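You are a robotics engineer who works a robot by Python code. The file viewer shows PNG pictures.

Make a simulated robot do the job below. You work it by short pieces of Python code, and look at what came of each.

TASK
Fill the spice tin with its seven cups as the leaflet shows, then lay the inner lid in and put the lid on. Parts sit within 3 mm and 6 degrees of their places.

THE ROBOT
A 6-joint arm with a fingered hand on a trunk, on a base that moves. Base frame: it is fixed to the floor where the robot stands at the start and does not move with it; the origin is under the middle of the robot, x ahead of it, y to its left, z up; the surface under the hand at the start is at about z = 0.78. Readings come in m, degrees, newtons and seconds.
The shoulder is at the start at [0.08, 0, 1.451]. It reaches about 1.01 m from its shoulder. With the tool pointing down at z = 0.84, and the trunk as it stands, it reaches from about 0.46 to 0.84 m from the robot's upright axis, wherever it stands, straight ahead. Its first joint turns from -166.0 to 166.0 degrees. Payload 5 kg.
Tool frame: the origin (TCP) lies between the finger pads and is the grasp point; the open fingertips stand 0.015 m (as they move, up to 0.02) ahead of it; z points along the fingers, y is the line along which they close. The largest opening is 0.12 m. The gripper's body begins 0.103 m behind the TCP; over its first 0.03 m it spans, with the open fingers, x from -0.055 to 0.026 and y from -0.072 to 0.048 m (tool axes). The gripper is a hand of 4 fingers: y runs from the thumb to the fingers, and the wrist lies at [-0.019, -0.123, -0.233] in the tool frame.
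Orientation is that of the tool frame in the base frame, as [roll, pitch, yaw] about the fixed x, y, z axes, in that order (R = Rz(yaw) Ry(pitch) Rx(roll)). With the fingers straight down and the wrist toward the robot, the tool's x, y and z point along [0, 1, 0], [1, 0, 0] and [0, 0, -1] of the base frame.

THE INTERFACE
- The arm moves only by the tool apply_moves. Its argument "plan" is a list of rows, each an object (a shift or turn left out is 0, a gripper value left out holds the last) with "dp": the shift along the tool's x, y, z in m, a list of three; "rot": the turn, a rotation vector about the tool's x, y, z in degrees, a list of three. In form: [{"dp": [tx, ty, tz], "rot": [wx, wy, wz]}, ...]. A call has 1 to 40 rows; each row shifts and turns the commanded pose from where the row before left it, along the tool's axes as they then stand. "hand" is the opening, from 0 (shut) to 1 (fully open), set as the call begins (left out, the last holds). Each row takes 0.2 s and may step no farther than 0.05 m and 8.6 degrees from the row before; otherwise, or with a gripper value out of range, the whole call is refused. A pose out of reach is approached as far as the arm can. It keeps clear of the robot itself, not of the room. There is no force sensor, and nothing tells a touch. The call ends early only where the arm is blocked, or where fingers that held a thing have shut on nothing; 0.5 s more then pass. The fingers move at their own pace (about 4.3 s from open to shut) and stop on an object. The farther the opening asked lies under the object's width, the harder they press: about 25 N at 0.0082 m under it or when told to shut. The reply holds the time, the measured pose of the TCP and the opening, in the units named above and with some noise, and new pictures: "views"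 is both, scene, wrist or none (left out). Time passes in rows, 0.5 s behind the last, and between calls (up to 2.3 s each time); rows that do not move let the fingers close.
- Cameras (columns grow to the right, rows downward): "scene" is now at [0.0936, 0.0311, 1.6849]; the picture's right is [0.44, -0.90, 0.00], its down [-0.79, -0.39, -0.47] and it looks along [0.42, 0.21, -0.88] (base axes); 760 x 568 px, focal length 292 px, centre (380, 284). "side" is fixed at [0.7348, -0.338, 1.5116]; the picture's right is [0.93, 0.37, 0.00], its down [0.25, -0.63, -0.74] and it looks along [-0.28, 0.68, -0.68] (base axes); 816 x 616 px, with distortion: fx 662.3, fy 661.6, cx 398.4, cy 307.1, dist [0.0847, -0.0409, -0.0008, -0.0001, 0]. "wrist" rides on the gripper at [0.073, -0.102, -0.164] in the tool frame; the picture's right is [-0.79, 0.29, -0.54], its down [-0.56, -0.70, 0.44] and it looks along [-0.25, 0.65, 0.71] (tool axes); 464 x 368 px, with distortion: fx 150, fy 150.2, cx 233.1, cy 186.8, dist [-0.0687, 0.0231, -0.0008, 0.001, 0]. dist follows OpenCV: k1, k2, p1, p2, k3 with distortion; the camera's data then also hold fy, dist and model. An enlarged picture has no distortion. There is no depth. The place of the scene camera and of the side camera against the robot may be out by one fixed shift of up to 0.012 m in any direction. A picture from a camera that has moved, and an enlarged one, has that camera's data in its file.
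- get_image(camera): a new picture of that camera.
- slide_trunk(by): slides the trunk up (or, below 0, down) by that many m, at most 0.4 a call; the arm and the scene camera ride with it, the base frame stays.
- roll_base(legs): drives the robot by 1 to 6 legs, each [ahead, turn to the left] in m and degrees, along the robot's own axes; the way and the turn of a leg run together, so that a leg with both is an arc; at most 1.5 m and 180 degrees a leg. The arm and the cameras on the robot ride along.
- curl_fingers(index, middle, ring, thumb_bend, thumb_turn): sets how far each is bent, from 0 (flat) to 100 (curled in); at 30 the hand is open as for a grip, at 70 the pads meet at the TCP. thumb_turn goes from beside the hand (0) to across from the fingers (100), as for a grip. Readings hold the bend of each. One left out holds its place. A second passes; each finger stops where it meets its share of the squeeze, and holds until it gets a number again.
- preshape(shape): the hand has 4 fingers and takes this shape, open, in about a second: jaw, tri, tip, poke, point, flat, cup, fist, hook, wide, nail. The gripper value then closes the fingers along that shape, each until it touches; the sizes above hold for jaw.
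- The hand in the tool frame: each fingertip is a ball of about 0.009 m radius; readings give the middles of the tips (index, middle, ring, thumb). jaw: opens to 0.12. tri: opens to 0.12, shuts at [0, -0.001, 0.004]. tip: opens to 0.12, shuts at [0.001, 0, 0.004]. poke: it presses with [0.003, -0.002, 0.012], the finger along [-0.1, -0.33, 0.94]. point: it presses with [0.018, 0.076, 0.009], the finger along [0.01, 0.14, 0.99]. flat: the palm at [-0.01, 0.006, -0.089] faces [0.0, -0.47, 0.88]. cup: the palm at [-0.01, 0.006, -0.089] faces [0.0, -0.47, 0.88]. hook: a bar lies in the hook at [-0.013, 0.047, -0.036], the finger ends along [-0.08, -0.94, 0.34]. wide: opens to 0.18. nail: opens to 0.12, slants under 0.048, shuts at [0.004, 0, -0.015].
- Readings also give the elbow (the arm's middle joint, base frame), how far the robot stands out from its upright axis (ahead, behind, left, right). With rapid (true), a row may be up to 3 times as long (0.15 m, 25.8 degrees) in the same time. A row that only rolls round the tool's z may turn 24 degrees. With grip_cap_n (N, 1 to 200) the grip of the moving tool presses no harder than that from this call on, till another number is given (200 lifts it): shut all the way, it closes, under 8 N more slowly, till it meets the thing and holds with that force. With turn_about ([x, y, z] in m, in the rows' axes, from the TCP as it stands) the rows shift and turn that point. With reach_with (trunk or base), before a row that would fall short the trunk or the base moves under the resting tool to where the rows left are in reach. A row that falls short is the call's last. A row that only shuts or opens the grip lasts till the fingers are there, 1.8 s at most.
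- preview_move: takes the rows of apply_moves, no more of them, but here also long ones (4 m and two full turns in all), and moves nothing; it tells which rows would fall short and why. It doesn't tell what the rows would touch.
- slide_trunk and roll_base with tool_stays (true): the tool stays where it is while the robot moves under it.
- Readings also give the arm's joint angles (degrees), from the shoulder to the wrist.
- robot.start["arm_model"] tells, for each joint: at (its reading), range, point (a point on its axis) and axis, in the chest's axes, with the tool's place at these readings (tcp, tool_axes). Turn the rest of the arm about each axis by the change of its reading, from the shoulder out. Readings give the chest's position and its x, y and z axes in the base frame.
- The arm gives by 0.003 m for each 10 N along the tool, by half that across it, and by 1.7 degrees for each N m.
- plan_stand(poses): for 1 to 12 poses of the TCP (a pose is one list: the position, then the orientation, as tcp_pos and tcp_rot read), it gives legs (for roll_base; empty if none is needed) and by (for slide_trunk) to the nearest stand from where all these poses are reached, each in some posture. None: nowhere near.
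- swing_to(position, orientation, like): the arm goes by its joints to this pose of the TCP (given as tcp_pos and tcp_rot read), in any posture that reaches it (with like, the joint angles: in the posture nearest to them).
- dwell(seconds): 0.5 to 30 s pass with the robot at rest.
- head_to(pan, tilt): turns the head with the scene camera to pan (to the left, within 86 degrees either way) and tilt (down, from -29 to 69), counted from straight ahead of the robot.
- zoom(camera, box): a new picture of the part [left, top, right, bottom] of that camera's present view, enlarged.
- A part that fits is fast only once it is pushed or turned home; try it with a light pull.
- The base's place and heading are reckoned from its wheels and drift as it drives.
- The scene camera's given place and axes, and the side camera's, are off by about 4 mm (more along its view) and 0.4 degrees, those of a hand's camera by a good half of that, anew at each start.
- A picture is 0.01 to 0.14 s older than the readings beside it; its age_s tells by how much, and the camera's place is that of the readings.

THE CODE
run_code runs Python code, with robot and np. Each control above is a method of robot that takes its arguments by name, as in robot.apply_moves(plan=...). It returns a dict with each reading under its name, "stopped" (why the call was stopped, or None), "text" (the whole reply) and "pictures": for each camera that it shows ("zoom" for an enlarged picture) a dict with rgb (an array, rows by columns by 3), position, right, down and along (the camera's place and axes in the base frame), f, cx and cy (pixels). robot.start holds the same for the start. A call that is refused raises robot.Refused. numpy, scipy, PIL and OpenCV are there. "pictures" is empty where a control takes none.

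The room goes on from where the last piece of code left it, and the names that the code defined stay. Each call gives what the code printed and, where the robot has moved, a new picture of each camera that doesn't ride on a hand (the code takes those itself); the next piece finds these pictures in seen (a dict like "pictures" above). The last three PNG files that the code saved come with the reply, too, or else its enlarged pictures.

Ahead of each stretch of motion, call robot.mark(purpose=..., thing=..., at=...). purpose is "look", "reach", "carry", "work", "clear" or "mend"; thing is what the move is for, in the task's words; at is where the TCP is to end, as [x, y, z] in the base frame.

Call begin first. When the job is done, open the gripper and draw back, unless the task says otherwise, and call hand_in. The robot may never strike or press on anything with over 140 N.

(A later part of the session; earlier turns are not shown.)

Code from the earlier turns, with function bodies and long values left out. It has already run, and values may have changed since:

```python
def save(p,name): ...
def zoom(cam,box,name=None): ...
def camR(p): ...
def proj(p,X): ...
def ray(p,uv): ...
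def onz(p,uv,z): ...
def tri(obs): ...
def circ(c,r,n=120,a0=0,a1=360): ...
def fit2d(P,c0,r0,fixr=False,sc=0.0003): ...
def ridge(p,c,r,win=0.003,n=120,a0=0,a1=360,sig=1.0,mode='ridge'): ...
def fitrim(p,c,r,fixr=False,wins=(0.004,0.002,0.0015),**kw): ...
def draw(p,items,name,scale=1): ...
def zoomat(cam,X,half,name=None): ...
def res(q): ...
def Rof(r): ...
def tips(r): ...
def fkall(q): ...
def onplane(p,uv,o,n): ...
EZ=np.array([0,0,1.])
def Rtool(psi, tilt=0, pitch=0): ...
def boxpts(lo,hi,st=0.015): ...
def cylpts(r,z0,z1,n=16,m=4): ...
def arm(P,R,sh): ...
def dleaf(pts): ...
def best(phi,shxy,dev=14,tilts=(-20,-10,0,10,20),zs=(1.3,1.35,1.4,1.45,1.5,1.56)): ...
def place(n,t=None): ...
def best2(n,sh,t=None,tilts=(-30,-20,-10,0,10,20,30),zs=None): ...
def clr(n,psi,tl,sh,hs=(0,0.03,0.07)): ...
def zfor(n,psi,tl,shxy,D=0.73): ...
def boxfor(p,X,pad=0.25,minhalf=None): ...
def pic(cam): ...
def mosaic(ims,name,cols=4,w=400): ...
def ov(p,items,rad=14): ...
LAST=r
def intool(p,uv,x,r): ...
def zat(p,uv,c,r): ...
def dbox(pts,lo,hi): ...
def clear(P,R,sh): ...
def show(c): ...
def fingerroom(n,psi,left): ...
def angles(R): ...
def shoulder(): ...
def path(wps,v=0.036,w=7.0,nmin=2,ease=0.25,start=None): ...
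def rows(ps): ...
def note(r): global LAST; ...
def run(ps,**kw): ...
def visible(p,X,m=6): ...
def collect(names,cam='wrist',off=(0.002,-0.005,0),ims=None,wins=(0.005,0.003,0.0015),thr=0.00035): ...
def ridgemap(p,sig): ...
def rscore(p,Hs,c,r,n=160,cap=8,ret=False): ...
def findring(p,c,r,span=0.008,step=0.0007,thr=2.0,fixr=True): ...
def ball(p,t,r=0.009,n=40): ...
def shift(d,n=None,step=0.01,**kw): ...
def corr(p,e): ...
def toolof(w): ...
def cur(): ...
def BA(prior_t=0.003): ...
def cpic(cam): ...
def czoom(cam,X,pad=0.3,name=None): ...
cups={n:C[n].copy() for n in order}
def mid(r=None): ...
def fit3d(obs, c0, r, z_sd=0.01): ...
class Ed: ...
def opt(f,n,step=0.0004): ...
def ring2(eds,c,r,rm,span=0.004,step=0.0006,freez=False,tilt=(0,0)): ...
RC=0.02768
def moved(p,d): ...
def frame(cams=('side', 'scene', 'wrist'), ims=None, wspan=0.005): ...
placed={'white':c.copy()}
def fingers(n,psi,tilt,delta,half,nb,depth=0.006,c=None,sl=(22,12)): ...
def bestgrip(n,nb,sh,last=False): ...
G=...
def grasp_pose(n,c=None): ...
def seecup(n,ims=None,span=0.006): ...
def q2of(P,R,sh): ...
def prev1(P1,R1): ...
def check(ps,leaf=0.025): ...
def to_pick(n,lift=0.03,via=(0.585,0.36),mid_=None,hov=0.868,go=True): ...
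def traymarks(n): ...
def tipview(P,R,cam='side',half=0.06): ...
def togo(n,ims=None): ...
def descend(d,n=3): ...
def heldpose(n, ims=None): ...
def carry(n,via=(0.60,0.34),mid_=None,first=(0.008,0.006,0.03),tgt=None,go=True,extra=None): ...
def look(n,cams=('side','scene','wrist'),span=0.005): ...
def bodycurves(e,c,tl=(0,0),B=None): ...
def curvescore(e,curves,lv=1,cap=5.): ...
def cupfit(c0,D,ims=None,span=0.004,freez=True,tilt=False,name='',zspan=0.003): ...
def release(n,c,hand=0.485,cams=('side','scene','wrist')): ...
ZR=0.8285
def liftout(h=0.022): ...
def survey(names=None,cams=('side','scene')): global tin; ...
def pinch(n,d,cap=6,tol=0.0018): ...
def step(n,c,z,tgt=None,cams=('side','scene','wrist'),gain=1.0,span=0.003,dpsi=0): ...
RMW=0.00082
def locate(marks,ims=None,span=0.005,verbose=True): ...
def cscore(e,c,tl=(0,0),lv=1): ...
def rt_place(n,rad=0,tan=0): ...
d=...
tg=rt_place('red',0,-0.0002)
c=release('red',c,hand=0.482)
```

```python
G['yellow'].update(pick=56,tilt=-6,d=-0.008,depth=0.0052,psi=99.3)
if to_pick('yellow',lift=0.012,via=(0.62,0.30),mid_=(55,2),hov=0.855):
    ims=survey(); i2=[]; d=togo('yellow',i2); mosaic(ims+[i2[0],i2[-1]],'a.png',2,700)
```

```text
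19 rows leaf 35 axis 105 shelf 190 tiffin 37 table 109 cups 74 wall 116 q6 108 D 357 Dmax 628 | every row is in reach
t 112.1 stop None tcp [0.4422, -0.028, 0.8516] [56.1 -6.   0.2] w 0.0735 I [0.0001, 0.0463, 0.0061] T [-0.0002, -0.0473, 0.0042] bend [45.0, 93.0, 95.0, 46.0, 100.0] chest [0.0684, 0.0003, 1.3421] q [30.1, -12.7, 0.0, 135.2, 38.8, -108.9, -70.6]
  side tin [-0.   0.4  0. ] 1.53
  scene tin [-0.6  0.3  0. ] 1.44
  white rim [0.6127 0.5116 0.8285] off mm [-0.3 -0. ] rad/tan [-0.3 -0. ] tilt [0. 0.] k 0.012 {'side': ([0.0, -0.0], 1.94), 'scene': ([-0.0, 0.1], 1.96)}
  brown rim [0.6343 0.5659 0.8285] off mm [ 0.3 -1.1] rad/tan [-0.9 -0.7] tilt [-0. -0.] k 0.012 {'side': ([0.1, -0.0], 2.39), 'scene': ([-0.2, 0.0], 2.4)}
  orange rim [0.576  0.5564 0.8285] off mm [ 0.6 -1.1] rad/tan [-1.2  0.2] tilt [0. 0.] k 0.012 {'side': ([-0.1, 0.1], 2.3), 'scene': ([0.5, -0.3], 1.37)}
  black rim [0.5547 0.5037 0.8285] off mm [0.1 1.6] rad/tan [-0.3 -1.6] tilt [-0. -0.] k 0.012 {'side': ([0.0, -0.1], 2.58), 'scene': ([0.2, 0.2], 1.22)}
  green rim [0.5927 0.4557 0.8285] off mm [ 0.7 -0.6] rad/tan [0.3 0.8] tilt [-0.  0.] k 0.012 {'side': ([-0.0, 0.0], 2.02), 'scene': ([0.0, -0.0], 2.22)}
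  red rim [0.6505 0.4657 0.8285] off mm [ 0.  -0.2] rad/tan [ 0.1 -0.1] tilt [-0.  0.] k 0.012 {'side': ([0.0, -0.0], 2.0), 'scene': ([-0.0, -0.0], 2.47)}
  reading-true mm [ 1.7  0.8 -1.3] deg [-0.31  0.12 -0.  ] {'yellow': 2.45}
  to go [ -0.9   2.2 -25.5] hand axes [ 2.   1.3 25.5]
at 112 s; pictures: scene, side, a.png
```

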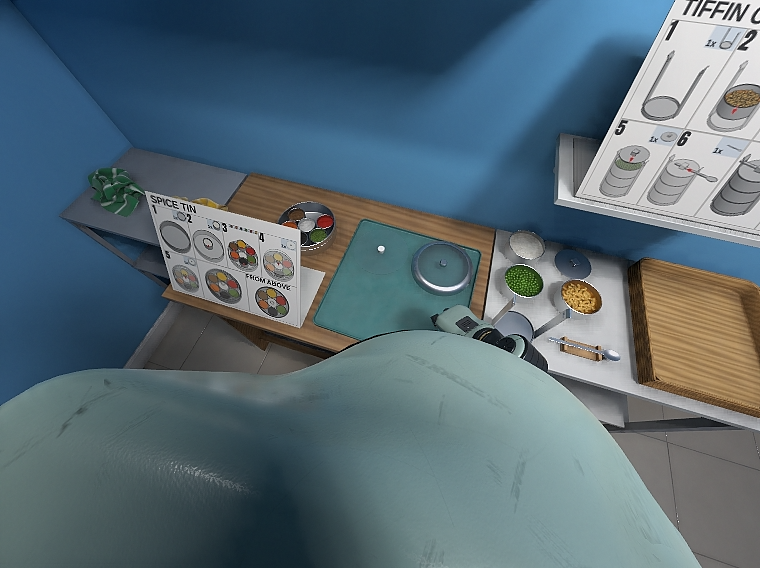

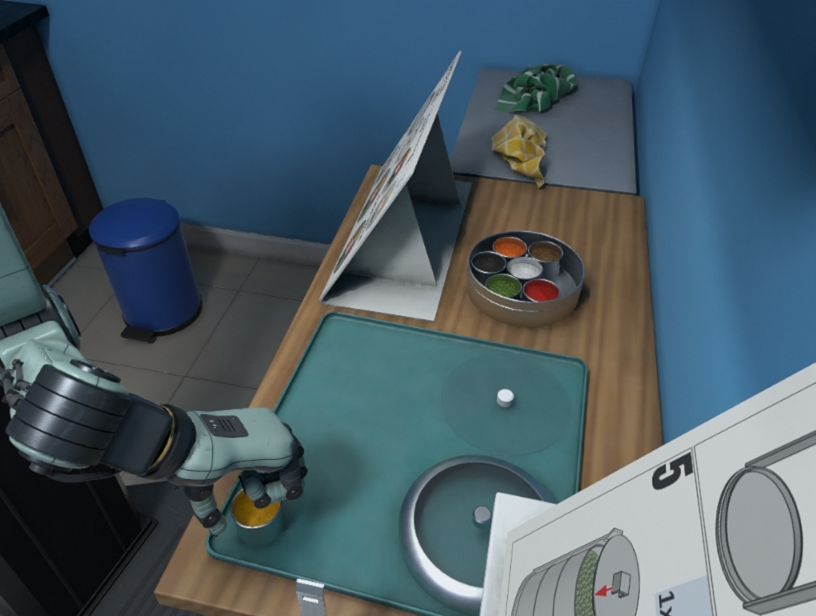

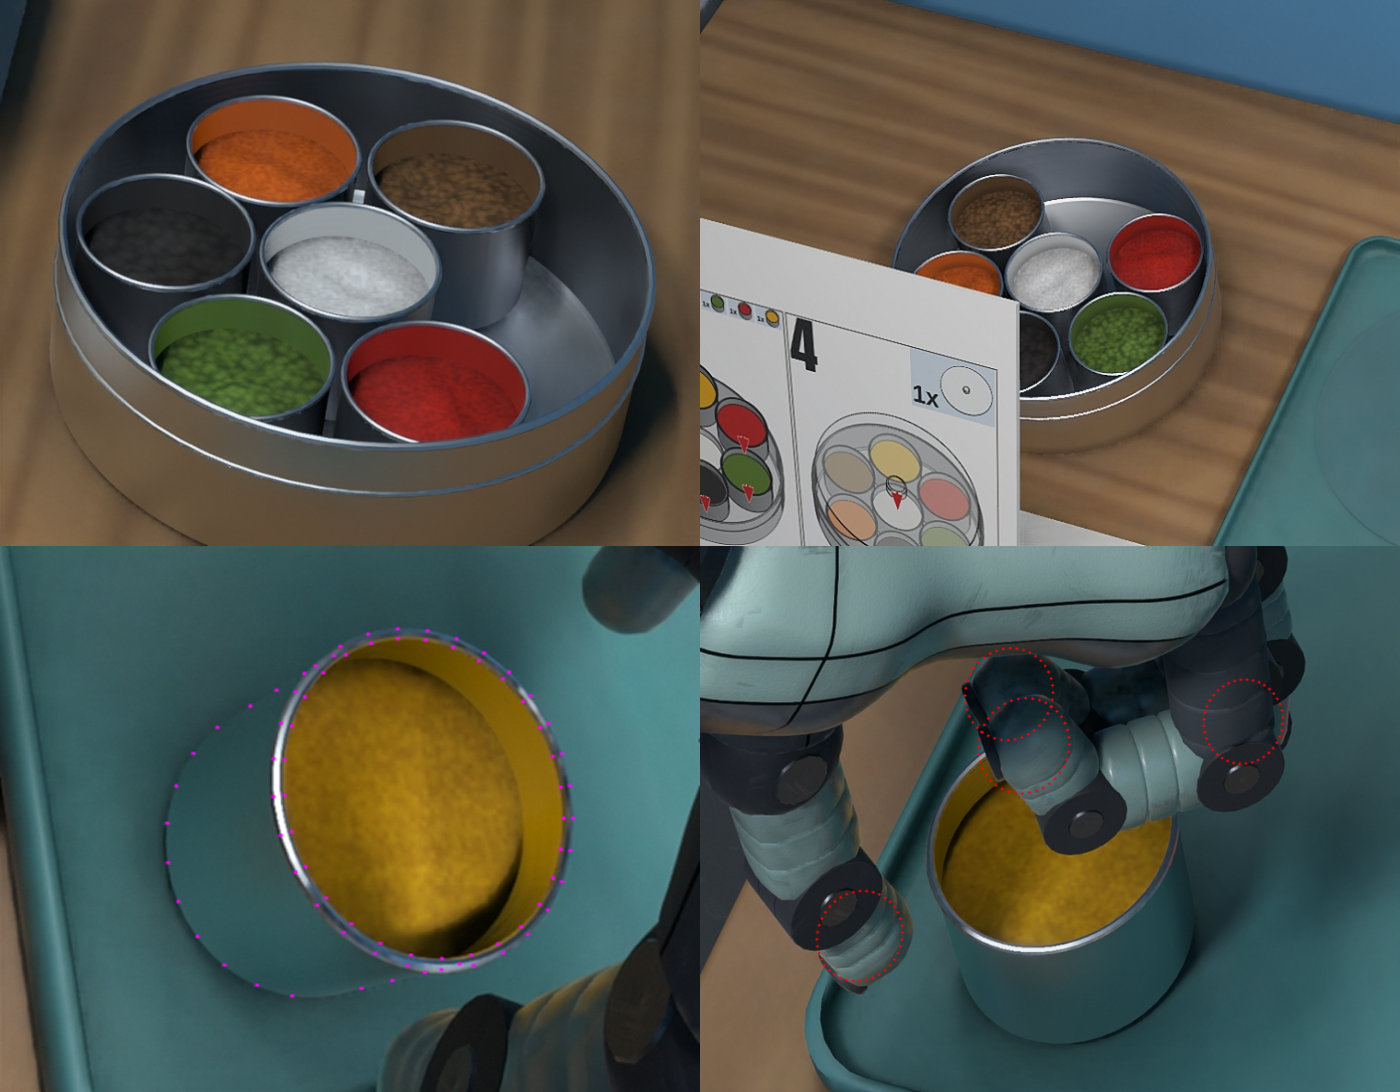

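```python
def heldpose(n,ims=None):
    P,R=cur(); g=G[n]; Rg=Rtool(g['pick'],g['tilt']); h=Rg.T@(cups[n]-grasp_pose(n)); nn=R@Rg.T@EZ; tl=nn[:2]/nn[2]
    c0=P+R@h; e=Ed(czoom('wrist',np.r_[circ(c0,0.036,12),circ(c0-[0,0,0.04],0.036,12)],0.05),(2.5,1.1))
    gr=np.arange(-0.005,0.0051,0.001); L=sorted([(cscore(e,c0+[x,y,z],tl,0),x,y,z) for x in gr for y in gr for z in (-0.002,-0.001,0,0.001,0.002)],reverse=True)[:5]; best=(-1,)
    for _,*d0 in L:
        d,s=opt(lambda q:cscore(e,c0+d0+q[:3],tl+q[3:]),5,[0.0004]*3+[0.02]*2)
        if s>best[0]: best=(s,c0+d0+d[:3],tl+d[3:])
    s,c,tl=best; L_=Rtool(angles(R)[0])
    print('  held off plan',((c-c0)@L_*1e3).round(1),'score',round(s,2),'tilt (hand x,y)',np.degrees(np.r_[tl,0]@L_)[:2].round(1),'tips rel cup',[((P+R@np.array(LAST['fingertips'][i])-c)@L_*1e3).round(1) for i in (0,3)])
    if ims is not None: ims.append(ov(e.p,[(u[::6],(255,0,255)) for u in e.sil(c,RC,RMW,tl)+bodycurves(e,c,tl)],10))
    return c,tl
if pinch('yellow',d,tol=0.001):
    heldpose('yellow'); P,R=cur()
    robot.mark(purpose='carry',thing='yellow cup',at=[*(place('yellow')+[0.008,0.001]),0.827])
    run([(P+np.array([0.006,0.008,0.012])*k,R) for k in (0,0.35,1)]); ims=[]; heldpose('yellow',ims); ims.append(czoom('side',circ(cups['yellow'],0.06,12),0.1)['rgb']); mosaic(ims,'a.png',2,700)
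```

```text
t 113.2 stop None tcp [0.4414, -0.0262, 0.8257] [56.1 -5.9  0.3] w 0.0735 I [0.0001, 0.0463, 0.0061] T [-0.0002, -0.0473, 0.0042] bend [45.0, 93.0, 95.0, 46.0, 100.0] chest [0.0684, 0.0004, 1.3421] q [29.6, -14.6, 0.0, 132.2, 37.7, -104.8, -73.5]
  reading-true mm [ 1.   0.3 -2.7] deg [-0.21  0.23  0.  ] {'yellow': 2.53}
  to go [ 0.2 -0.4 -0.8] hand axes [-0.4 -0.2  0.8]
t 114.9 stop None tcp [0.4413, -0.0262, 0.8255] [56.1 -5.9  0.3] w 0.0479 I [0.0001, 0.031, 0.0053] T [0.0011, -0.0338, 0.0033] bend [55.0, 96.0, 98.0, 53.0, 100.0] chest [0.0684, 0.0003, 1.3421] q [29.7, -14.7, 0.0, 132.2, 37.7, -104.8, -73.6]
  held off plan [3.2 1.1 1. ] score 2.26 tilt (hand x,y) [0.  0.8] tips rel cup [array([-11.6,  30.9,   5.6]), array([-10.4, -33.9,   3.5])]
t 115.8 stop None tcp [0.4473, -0.0171, 0.8381] [56.1 -6.   0.3] w 0.0472 I [0.0001, 0.031, 0.0053] T [0.0011, -0.0338, 0.0033] bend [55.0, 100.0, 100.0, 53.0, 100.0] chest [0.0685, 0.0003, 1.3421] q [27.0, -13.8, 0.0, 133.6, 37.2, -105.2, -70.3]
  held off plan [4.6 1.2 1.8] score 2.39 tilt (hand x,y) [5.2 1.2] tips rel cup [array([-12.9,  30.8,   4.9]), array([-11.7, -34. ,   2.7])]
at 116 s; pictures: scene, side, a.png
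```

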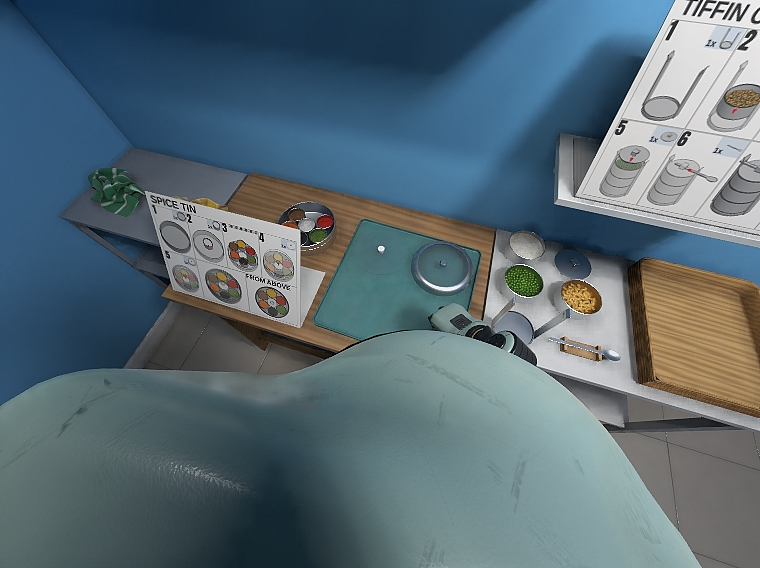

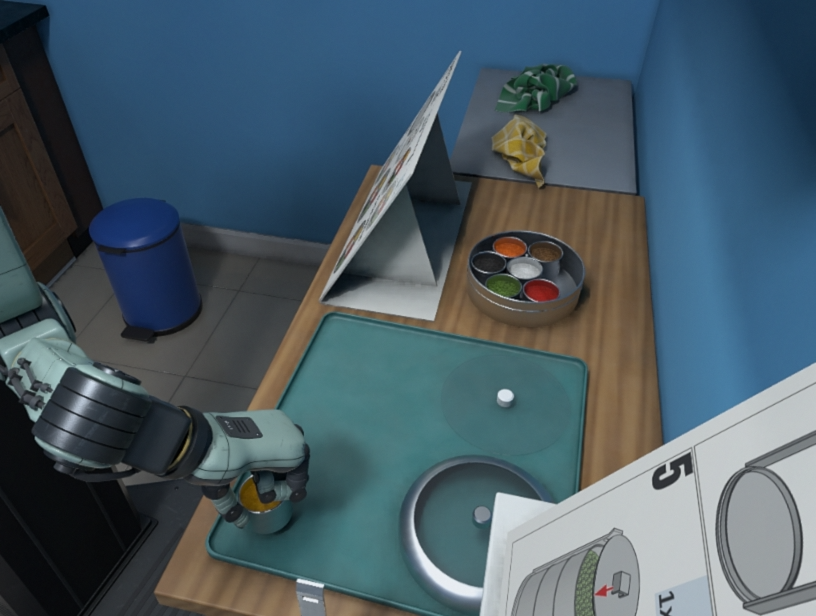

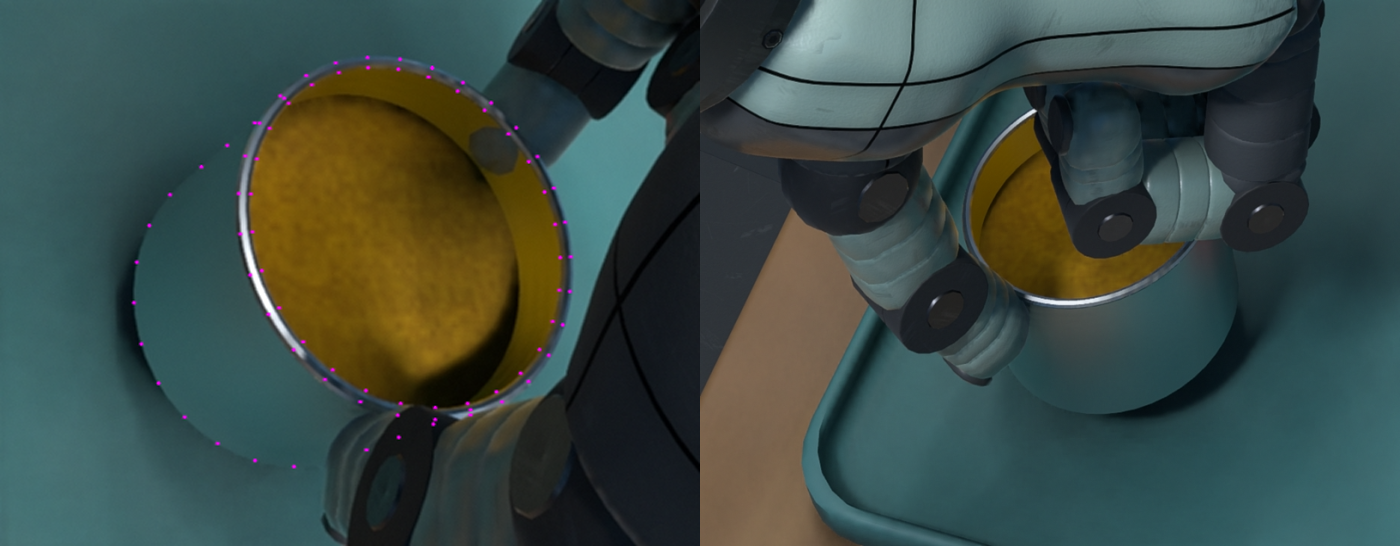

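```python
heldpose('yellow'); P,R=cur()
robot.mark(purpose='mend',thing='yellow cup',at=(P-[0,0,0.012]).tolist())
run([(P-np.array([0,0,0.012])*k,R) for k in (0,0.65,1)])
heldpose('yellow')
note(robot.apply_moves(plan=[{}],hand=0.53))
P,R=cur(); c0=np.r_[(P+Rtool(56)[:,0]*0.011)[:2],0.829]
ims=[]; cy=cupfit(c0,{'side':np.zeros(3)},ims,0.007,freez=False,name='yellow'); cups['yellow']=cy
G['yellow'].update(d=-0.004,depth=0.006)
d=togo('yellow',ims); mosaic(ims,'a.png',3,600)
```

```text
held off plan [4.6 1.2 1.8] score 2.34 tilt (hand x,y) [5.3 1.2] tips rel cup [array([-13. ,  30.8,   4.8]), array([-11.7, -34. ,   2.6])]
t 116.7 stop None tcp [0.4483, -0.0179, 0.8258] [56.1 -5.9  0.2] w 0.047 I [0.0002, 0.0308, 0.0037] T [0.0011, -0.0338, 0.0033] bend [55.0, 100.0, 100.0, 53.0, 100.0] chest [0.0685, 0.0003, 1.3421] q [27.3, -14.4, 0.0, 132.1, 37.1, -103.6, -71.8]
  held off plan [5.5 1.2 1.1] score 2.32 tilt (hand x,y) [0.6 1. ] tips rel cup [array([-13.6,  30.6,   3.9]), array([-12.6, -34. ,   3.4])]
t 118.2 stop None tcp [0.4481, -0.0178, 0.8259] [56.1 -5.9  0.2] w 0.0626 I [0.0, 0.0409, 0.0052] T [-0.0001, -0.0416, 0.0023] bend [49.0, 93.0, 96.0, 49.0, 100.0] chest [0.0684, 0.0003, 1.3421] q [27.3, -14.4, 0.0, 132.1, 37.0, -103.6, -71.8]
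  yellow rim [ 0.4345 -0.0104  0.829 ] off mm [-236.9 -531.6] rad/tan [-319.7 -486.4] tilt [0. 0.] k 0.012 {'side': ([0.0, 0.0], 2.07)}
  reading-true mm [ 1.9 -0.6 -2.6] deg [-0.39  0.26  0.  ] {'yellow': 2.45}
  to go [-7.1  5.9 -2.2] hand axes [9.2 0.9 2.2]
at 118 s; pictures: scene, side, a.png
```

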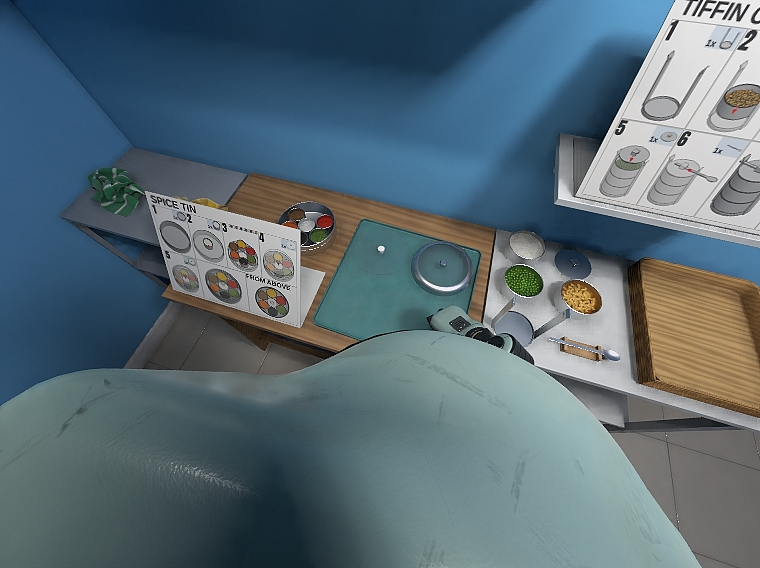

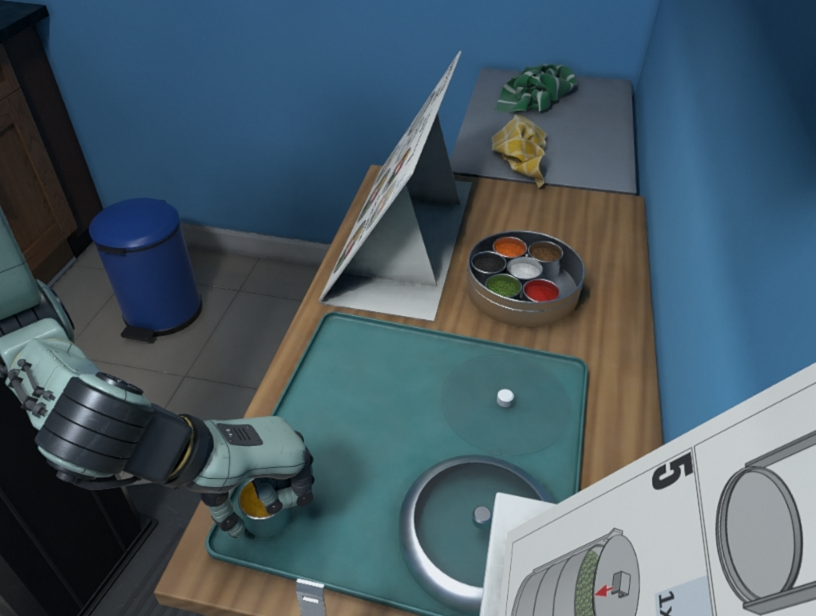

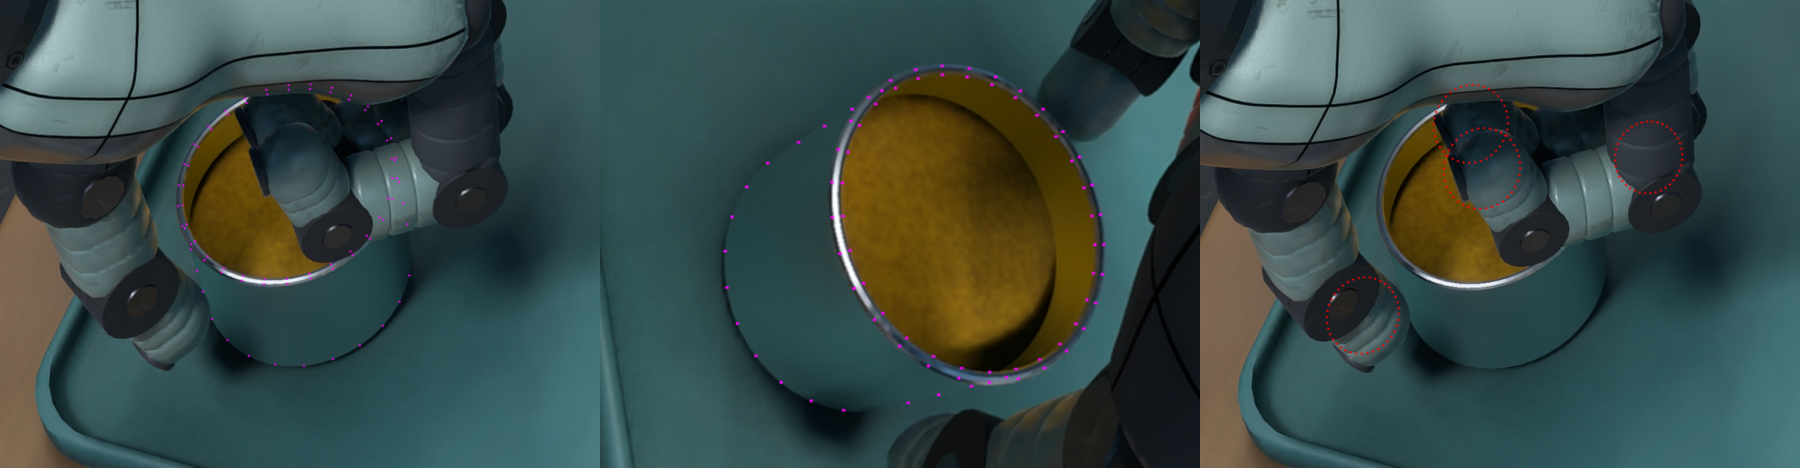

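```python
G['yellow'].update(d=-0.0038); d=d+Rtool(56)[:,0]*0.0002
P,R=cur(); print(robot.preview_move(plan=rows([(P,R),(P+d,R)]))['text'].split('\n')[0])
robot.mark(purpose='mend',thing='yellow cup',at=(P+d).tolist())
if pinch('yellow',d,tol=0.001):
    ims=[]; heldpose('yellow',ims); mosaic(ims,'a.png',1,600)
```

```text
every row is in reach
t 119.1 stop None tcp [0.4398, -0.0119, 0.8243] [56.1 -5.9  0.2] w 0.0628 I [0.0, 0.0409, 0.0052] T [-0.0001, -0.0416, 0.0023] bend [49.0, 93.0, 95.0, 49.0, 100.0] chest [0.0685, 0.0003, 1.3421] q [26.8, -16.0, 0.0, 132.9, 36.8, -102.7, -71.9]
  reading-true mm [ 2.2 -0.5 -1.4] deg [-0.44  0.19 -0.  ] {'yellow': 2.28}
  to go [-0.3  0.2  0.6] hand axes [ 0.3 -0.  -0.6]
t 120.4 stop None tcp [0.4398, -0.0119, 0.8242] [56.1 -5.9  0.2] w 0.0509 I [0.0, 0.033, 0.0054] T [0.0002, -0.0356, 0.0024] bend [53.0, 96.0, 98.0, 52.0, 100.0] chest [0.0685, 0.0004, 1.3421] q [26.8, -16.0, 0.0, 132.9, 36.8, -102.7, -71.9]
  held off plan [ 1.   1.  -0.9] score 1.99 tilt (hand x,y) [0.1 0.7] tips rel cup [array([-5.2, 32.9,  8.4]), array([ -4.7, -35.6,   5.1])]
at 120 s; pictures: scene, side, a.png
```

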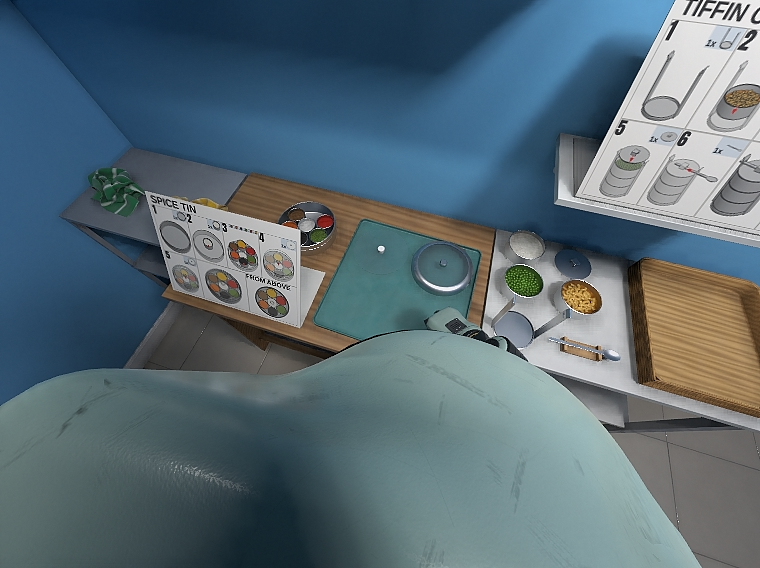

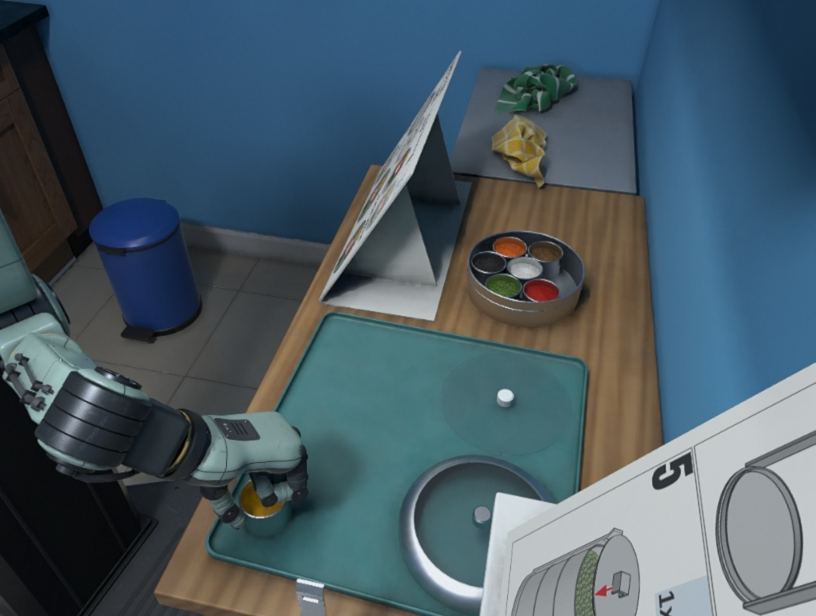

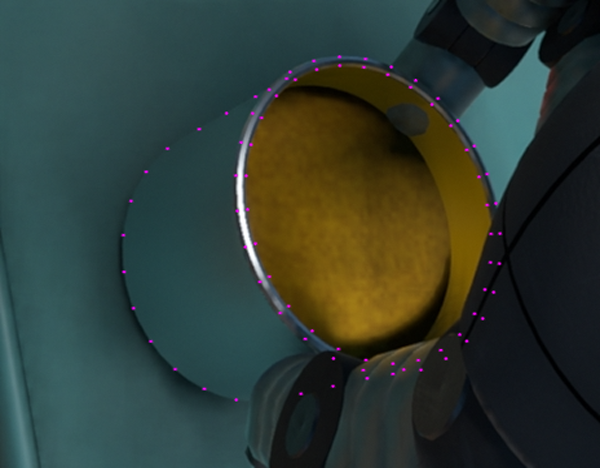

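```python
P,R=cur(); a=angles(R)
ps=path([[P[0]+0.012,P[1]+0.015,P[2]+0.012,*a],[0.52,0.175,P[2]+0.02,68,a[1],a[2]]],v=0.036,ease=0.22)
if check(ps):
    robot.mark(purpose='carry',thing='yellow cup',at=[*(place('yellow')+[0.005,0.001]),0.826]); run(ps); ims=[]; heldpose('yellow',ims); mosaic(ims,'a.png',1,600)
```

```text
8 rows leaf 188 axis 319 shelf 223 tiffin 45 table 90 cups 50 wall 294 q6 102 D 370 Dmax 420 | every row is in reach
t 122.5 stop None tcp [0.5177, 0.1773, 0.8434] [68.1 -5.9  0.3] w 0.0509 I [0.0, 0.033, 0.0054] T [0.0002, -0.0356, 0.0024] bend [53.0, 100.0, 100.0, 52.0, 100.0] chest [0.0685, 0.0003, 1.3421] q [-11.6, -3.2, 0.0, 124.7, 27.0, -94.5, -49.7]
  held off plan [ 0.9  1.1 -0.5] score 2.07 tilt (hand x,y) [0.3 0.7] tips rel cup [array([-5.1, 32.9,  8.1]), array([ -4.6, -35.7,   4.8])]
at 123 s; pictures: scene, side, a.png
```

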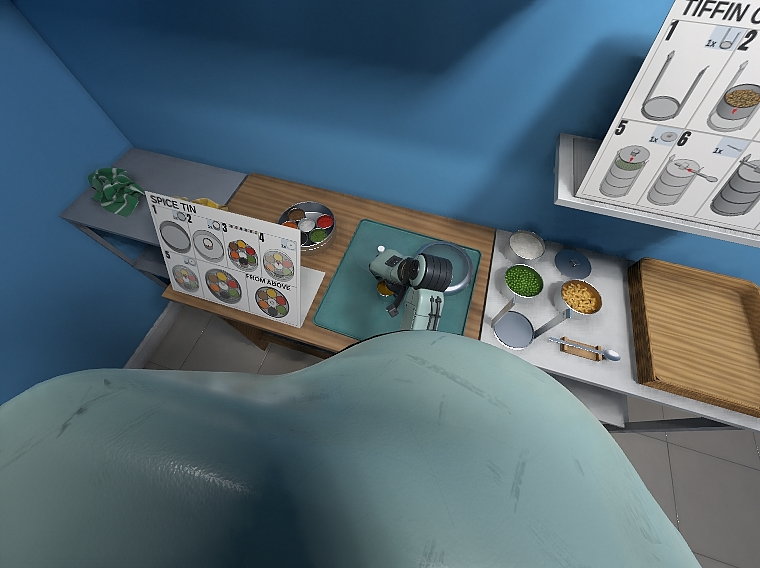

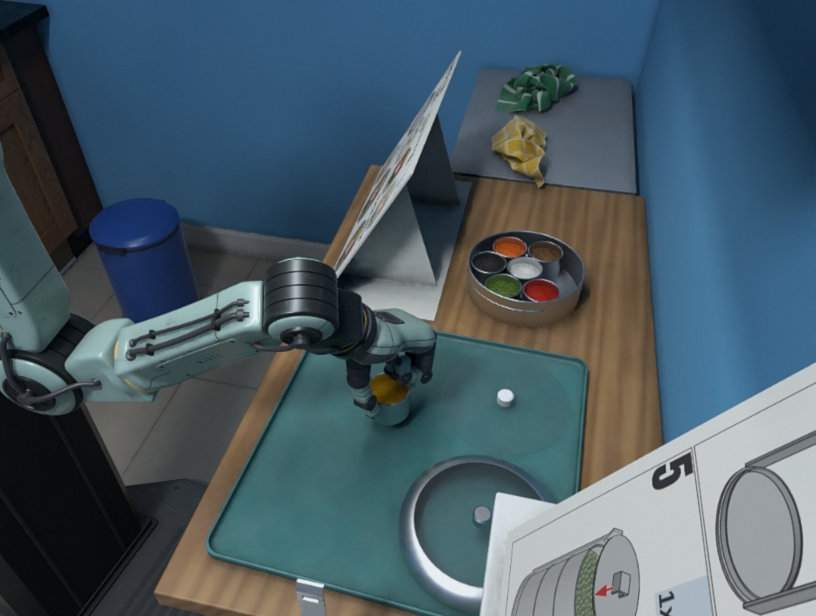

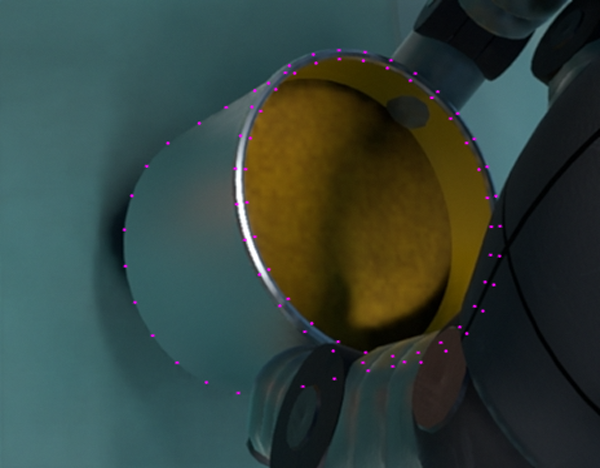

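```python
G['yellow'].update(d=-0.0048,depth=0.0065)
tg=rt_place('yellow',0.0007,-0.0003)
for psi in (89,90,91): print(psi,'held',fingers('yellow',psi+9.3,-6,-0.0049,0.0345,['white','brown','red'],0.0065,c=tg,sl=(28,15)).round(1),'open',fingers('yellow',psi+9.3,-6,-0.0049,0.0372,['white','brown','red'],0.0065,c=tg,sl=(28,15)).round(1))
G['yellow']['psi']=99.0
if carry('yellow',first=(0.025,0.04,0.02),via=(0.635,0.36),mid_=88,tgt=tg): heldpose('yellow'); c=look('yellow')
```

```text
89 held [ 5.1 -0.6  8.2 -0.6] open [ 3.6 -1.2  6.8 -1.6]
90 held [ 5.7 -1.2  7.7 -0. ] open [ 4.2 -2.   6.2 -0.9]
91 held [ 6.3 -1.9  7.1  0.6] open [ 4.8 -2.7  5.7 -0.3]
17 rows leaf 62 axis 136 shelf 231 tiffin 164 table 106 cups 67 wall 82 q6 95 D 420 Dmax 714 | every row is in reach
t 126.4 stop None tcp [0.6774, 0.5238, 0.8806] [99.1 -6.   0.3] w 0.0506 I [0.0, 0.033, 0.0054] T [0.0002, -0.0356, 0.0024] bend [53.0, 100.0, 100.0, 52.0, 100.0] chest [0.0685, 0.0007, 1.3421] q [-36.5, 49.3, 0.0, 48.9, 30.4, -76.5, -66.0]
  held off plan [ 0.1  1.  -0.4] score 2.06 tilt (hand x,y) [0.9 1. ] tips rel cup [array([-5.3, 32.9,  8.5]), array([ -4.8, -35.7,   5.1])]
  side tin [-0.2  0.4  0. ] 1.26
  scene tin [-0.7  0.4  0. ] 1.08
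  wrist tin [ 0.8  3.9 -2. ] 1.47
  yellow rim [0.6727 0.5183 0.8855] off mm [ 1.3 -3. ] rad/tan [ 0.8 -3.1] tilt [-1.1  0.8] k 0.007 {'side': ([0.0, 0.0], 2.39), 'scene': ([-0.0, -0.2], 2.13), 'wrist': ([-1.0, 0.3], 2.03)}
at 126 s; pictures: scene, side, a.png
```

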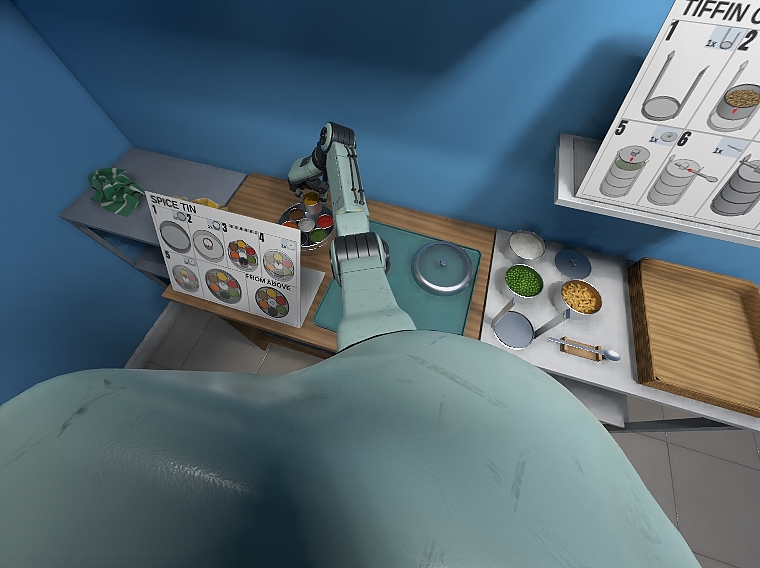

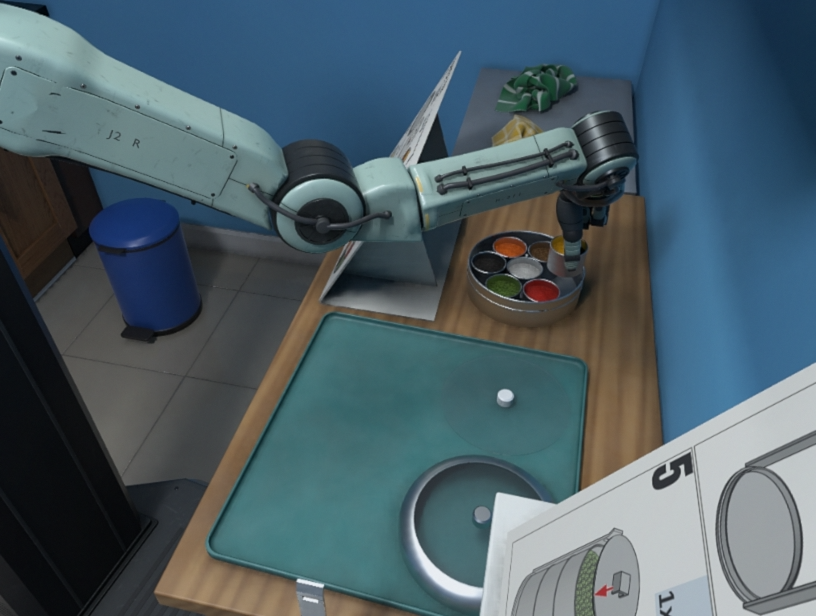

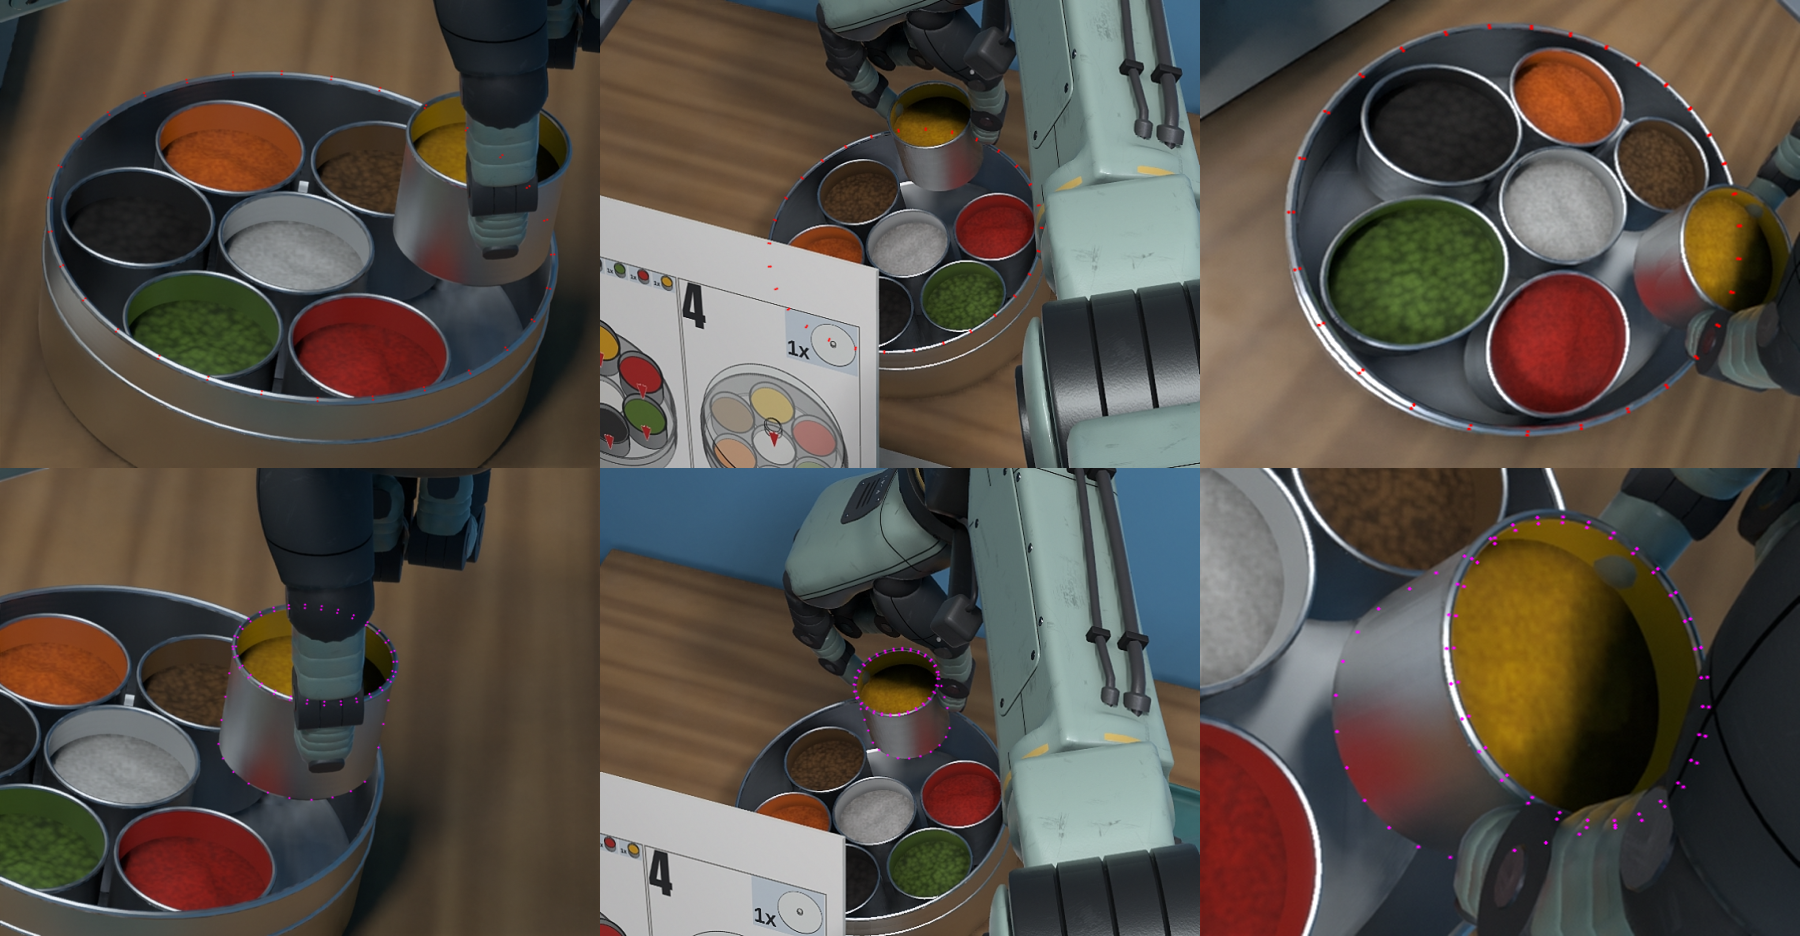

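```python
c=step('yellow',c,ZR+0.012,tgt=rt_place('yellow',0.0003,-0.0004),gain=0.85,dpsi=-0.5)
```

```text
7 rows leaf 60 axis 127 shelf 346 tiffin 285 table 100 cups 174 wall 81 q6 76 D 713 Dmax 728 | every row is in reach
t 128.1 stop None tcp [0.6772, 0.5248, 0.8346] [98.5 -6.   0.2] w 0.0506 I [0.0, 0.033, 0.0054] T [0.0002, -0.0356, 0.0024] bend [53.0, 100.0, 100.0, 52.0, 100.0] chest [0.0687, 0.0006, 1.3421] q [-36.7, 49.5, 0.0, 41.0, 31.4, -69.5, -69.5]
  side tin [-0.1  0.4  0. ] 1.34
  scene tin [-0.5  0.2  0. ] 1.12
  wrist tin [ 0.6  4.9 -4. ] 1.49
  yellow rim [0.6711 0.5203 0.84  ] off mm [-0.3 -0.9] rad/tan [-0.4 -0.9] tilt [-1.7  1.7] k 0.012 {'side': ([-0.0, -0.0], 1.59), 'scene': ([0.1, -0.4], 1.65), 'wrist': ([-0.0, 0.3], 1.32)}
at 128 s; pictures: scene, side, a.png
```

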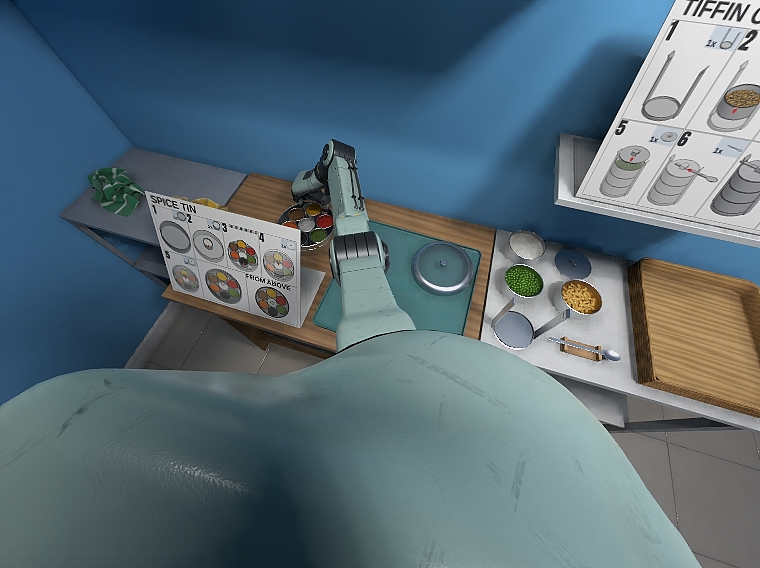

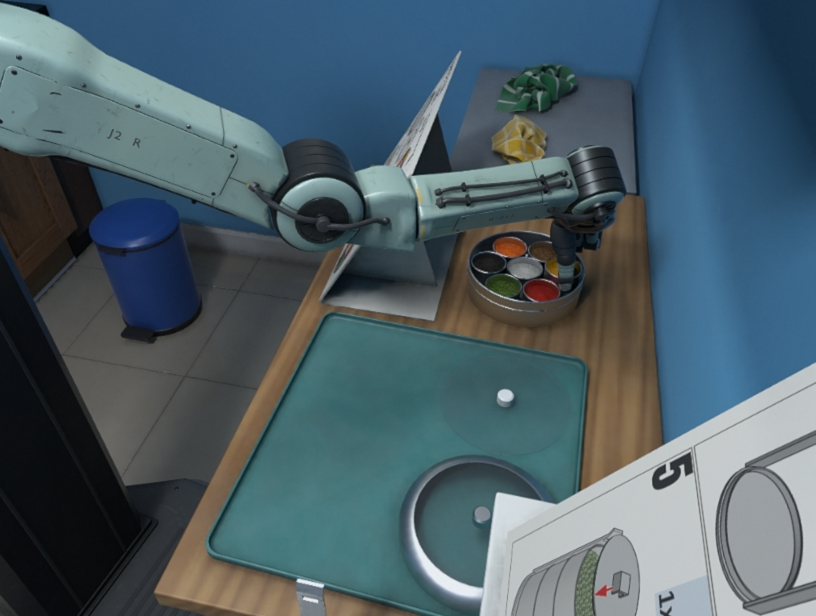

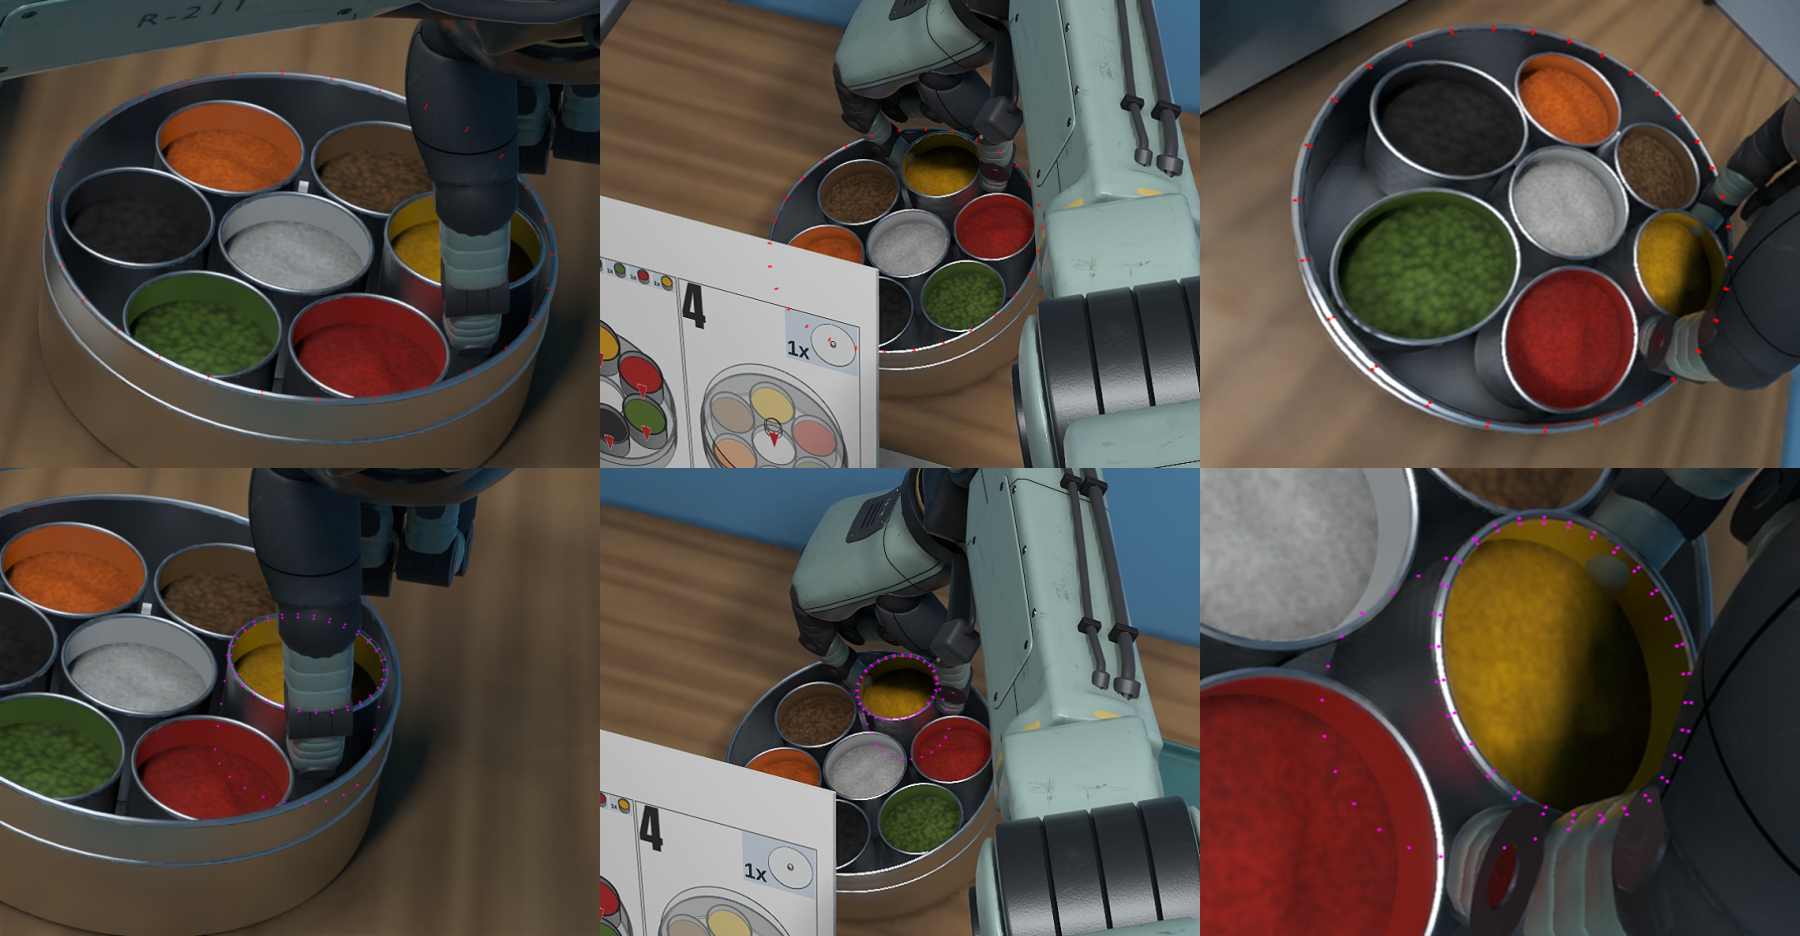

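```python
c=step('yellow',c,ZR+0.0002,tgt=rt_place('yellow',0.0006,0.0001))
D=frame(('side','scene'))
for n in ('brown','red'): placed[n]=cupfit(np.r_[placed[n][:2],ZR],D,None,0.003,freez=False,name=n)
```

```text
2 rows leaf 60 axis 126 shelf 347 tiffin 287 table 88 cups 168 wall 81 q6 69 D 727 Dmax 733 | every row is in reach
t 128.9 stop None tcp [0.679, 0.525, 0.8229] [98.6 -6.   0.3] w 0.0506 I [0.0, 0.033, 0.0054] T [0.0002, -0.0356, 0.0024] bend [53.0, 100.0, 100.0, 52.0, 100.0] chest [0.0684, 0.0005, 1.3421] q [-36.7, 50.6, 0.0, 36.5, 32.1, -66.7, -71.4]
  side tin [-0.1  0.4  0. ] 1.3
  scene tin [-0.7  0.3  0. ] 0.98
  wrist tin [-0.3  4.  -3.9] 1.34
  yellow rim [0.6729 0.5198 0.8286] off mm [ 1.5 -1.4] rad/tan [ 1.3 -1.6] tilt [1.  0.6] k 0.011 {'side': ([-0.0, 0.0], 1.64), 'scene': ([-0.1, -0.0], 1.79), 'wrist': ([0.2, -0.1], 0.89)}
  side tin [-0.1  0.4  0. ] 1.3
  scene tin [-0.6  0.2  0. ] 0.98
  brown rim [0.6341 0.5659 0.8285] off mm [ 0.2 -1.1] rad/tan [-1.  -0.6] tilt [-0. -0.] k 0.012 {'side': ([0.2, -0.0], 1.56), 'scene': ([-0.1, 0.1], 2.39)}
  red rim [0.6496 0.4654 0.8285] off mm [-0.9 -0.4] rad/tan [-0.3 -1. ] tilt [ 0. -0.] k 0.012 {'side': ([0.1, -0.0], 2.14), 'scene': ([-0.1, -0.0], 2.42)}
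at 129 s; pictures: scene, side, a.png
```

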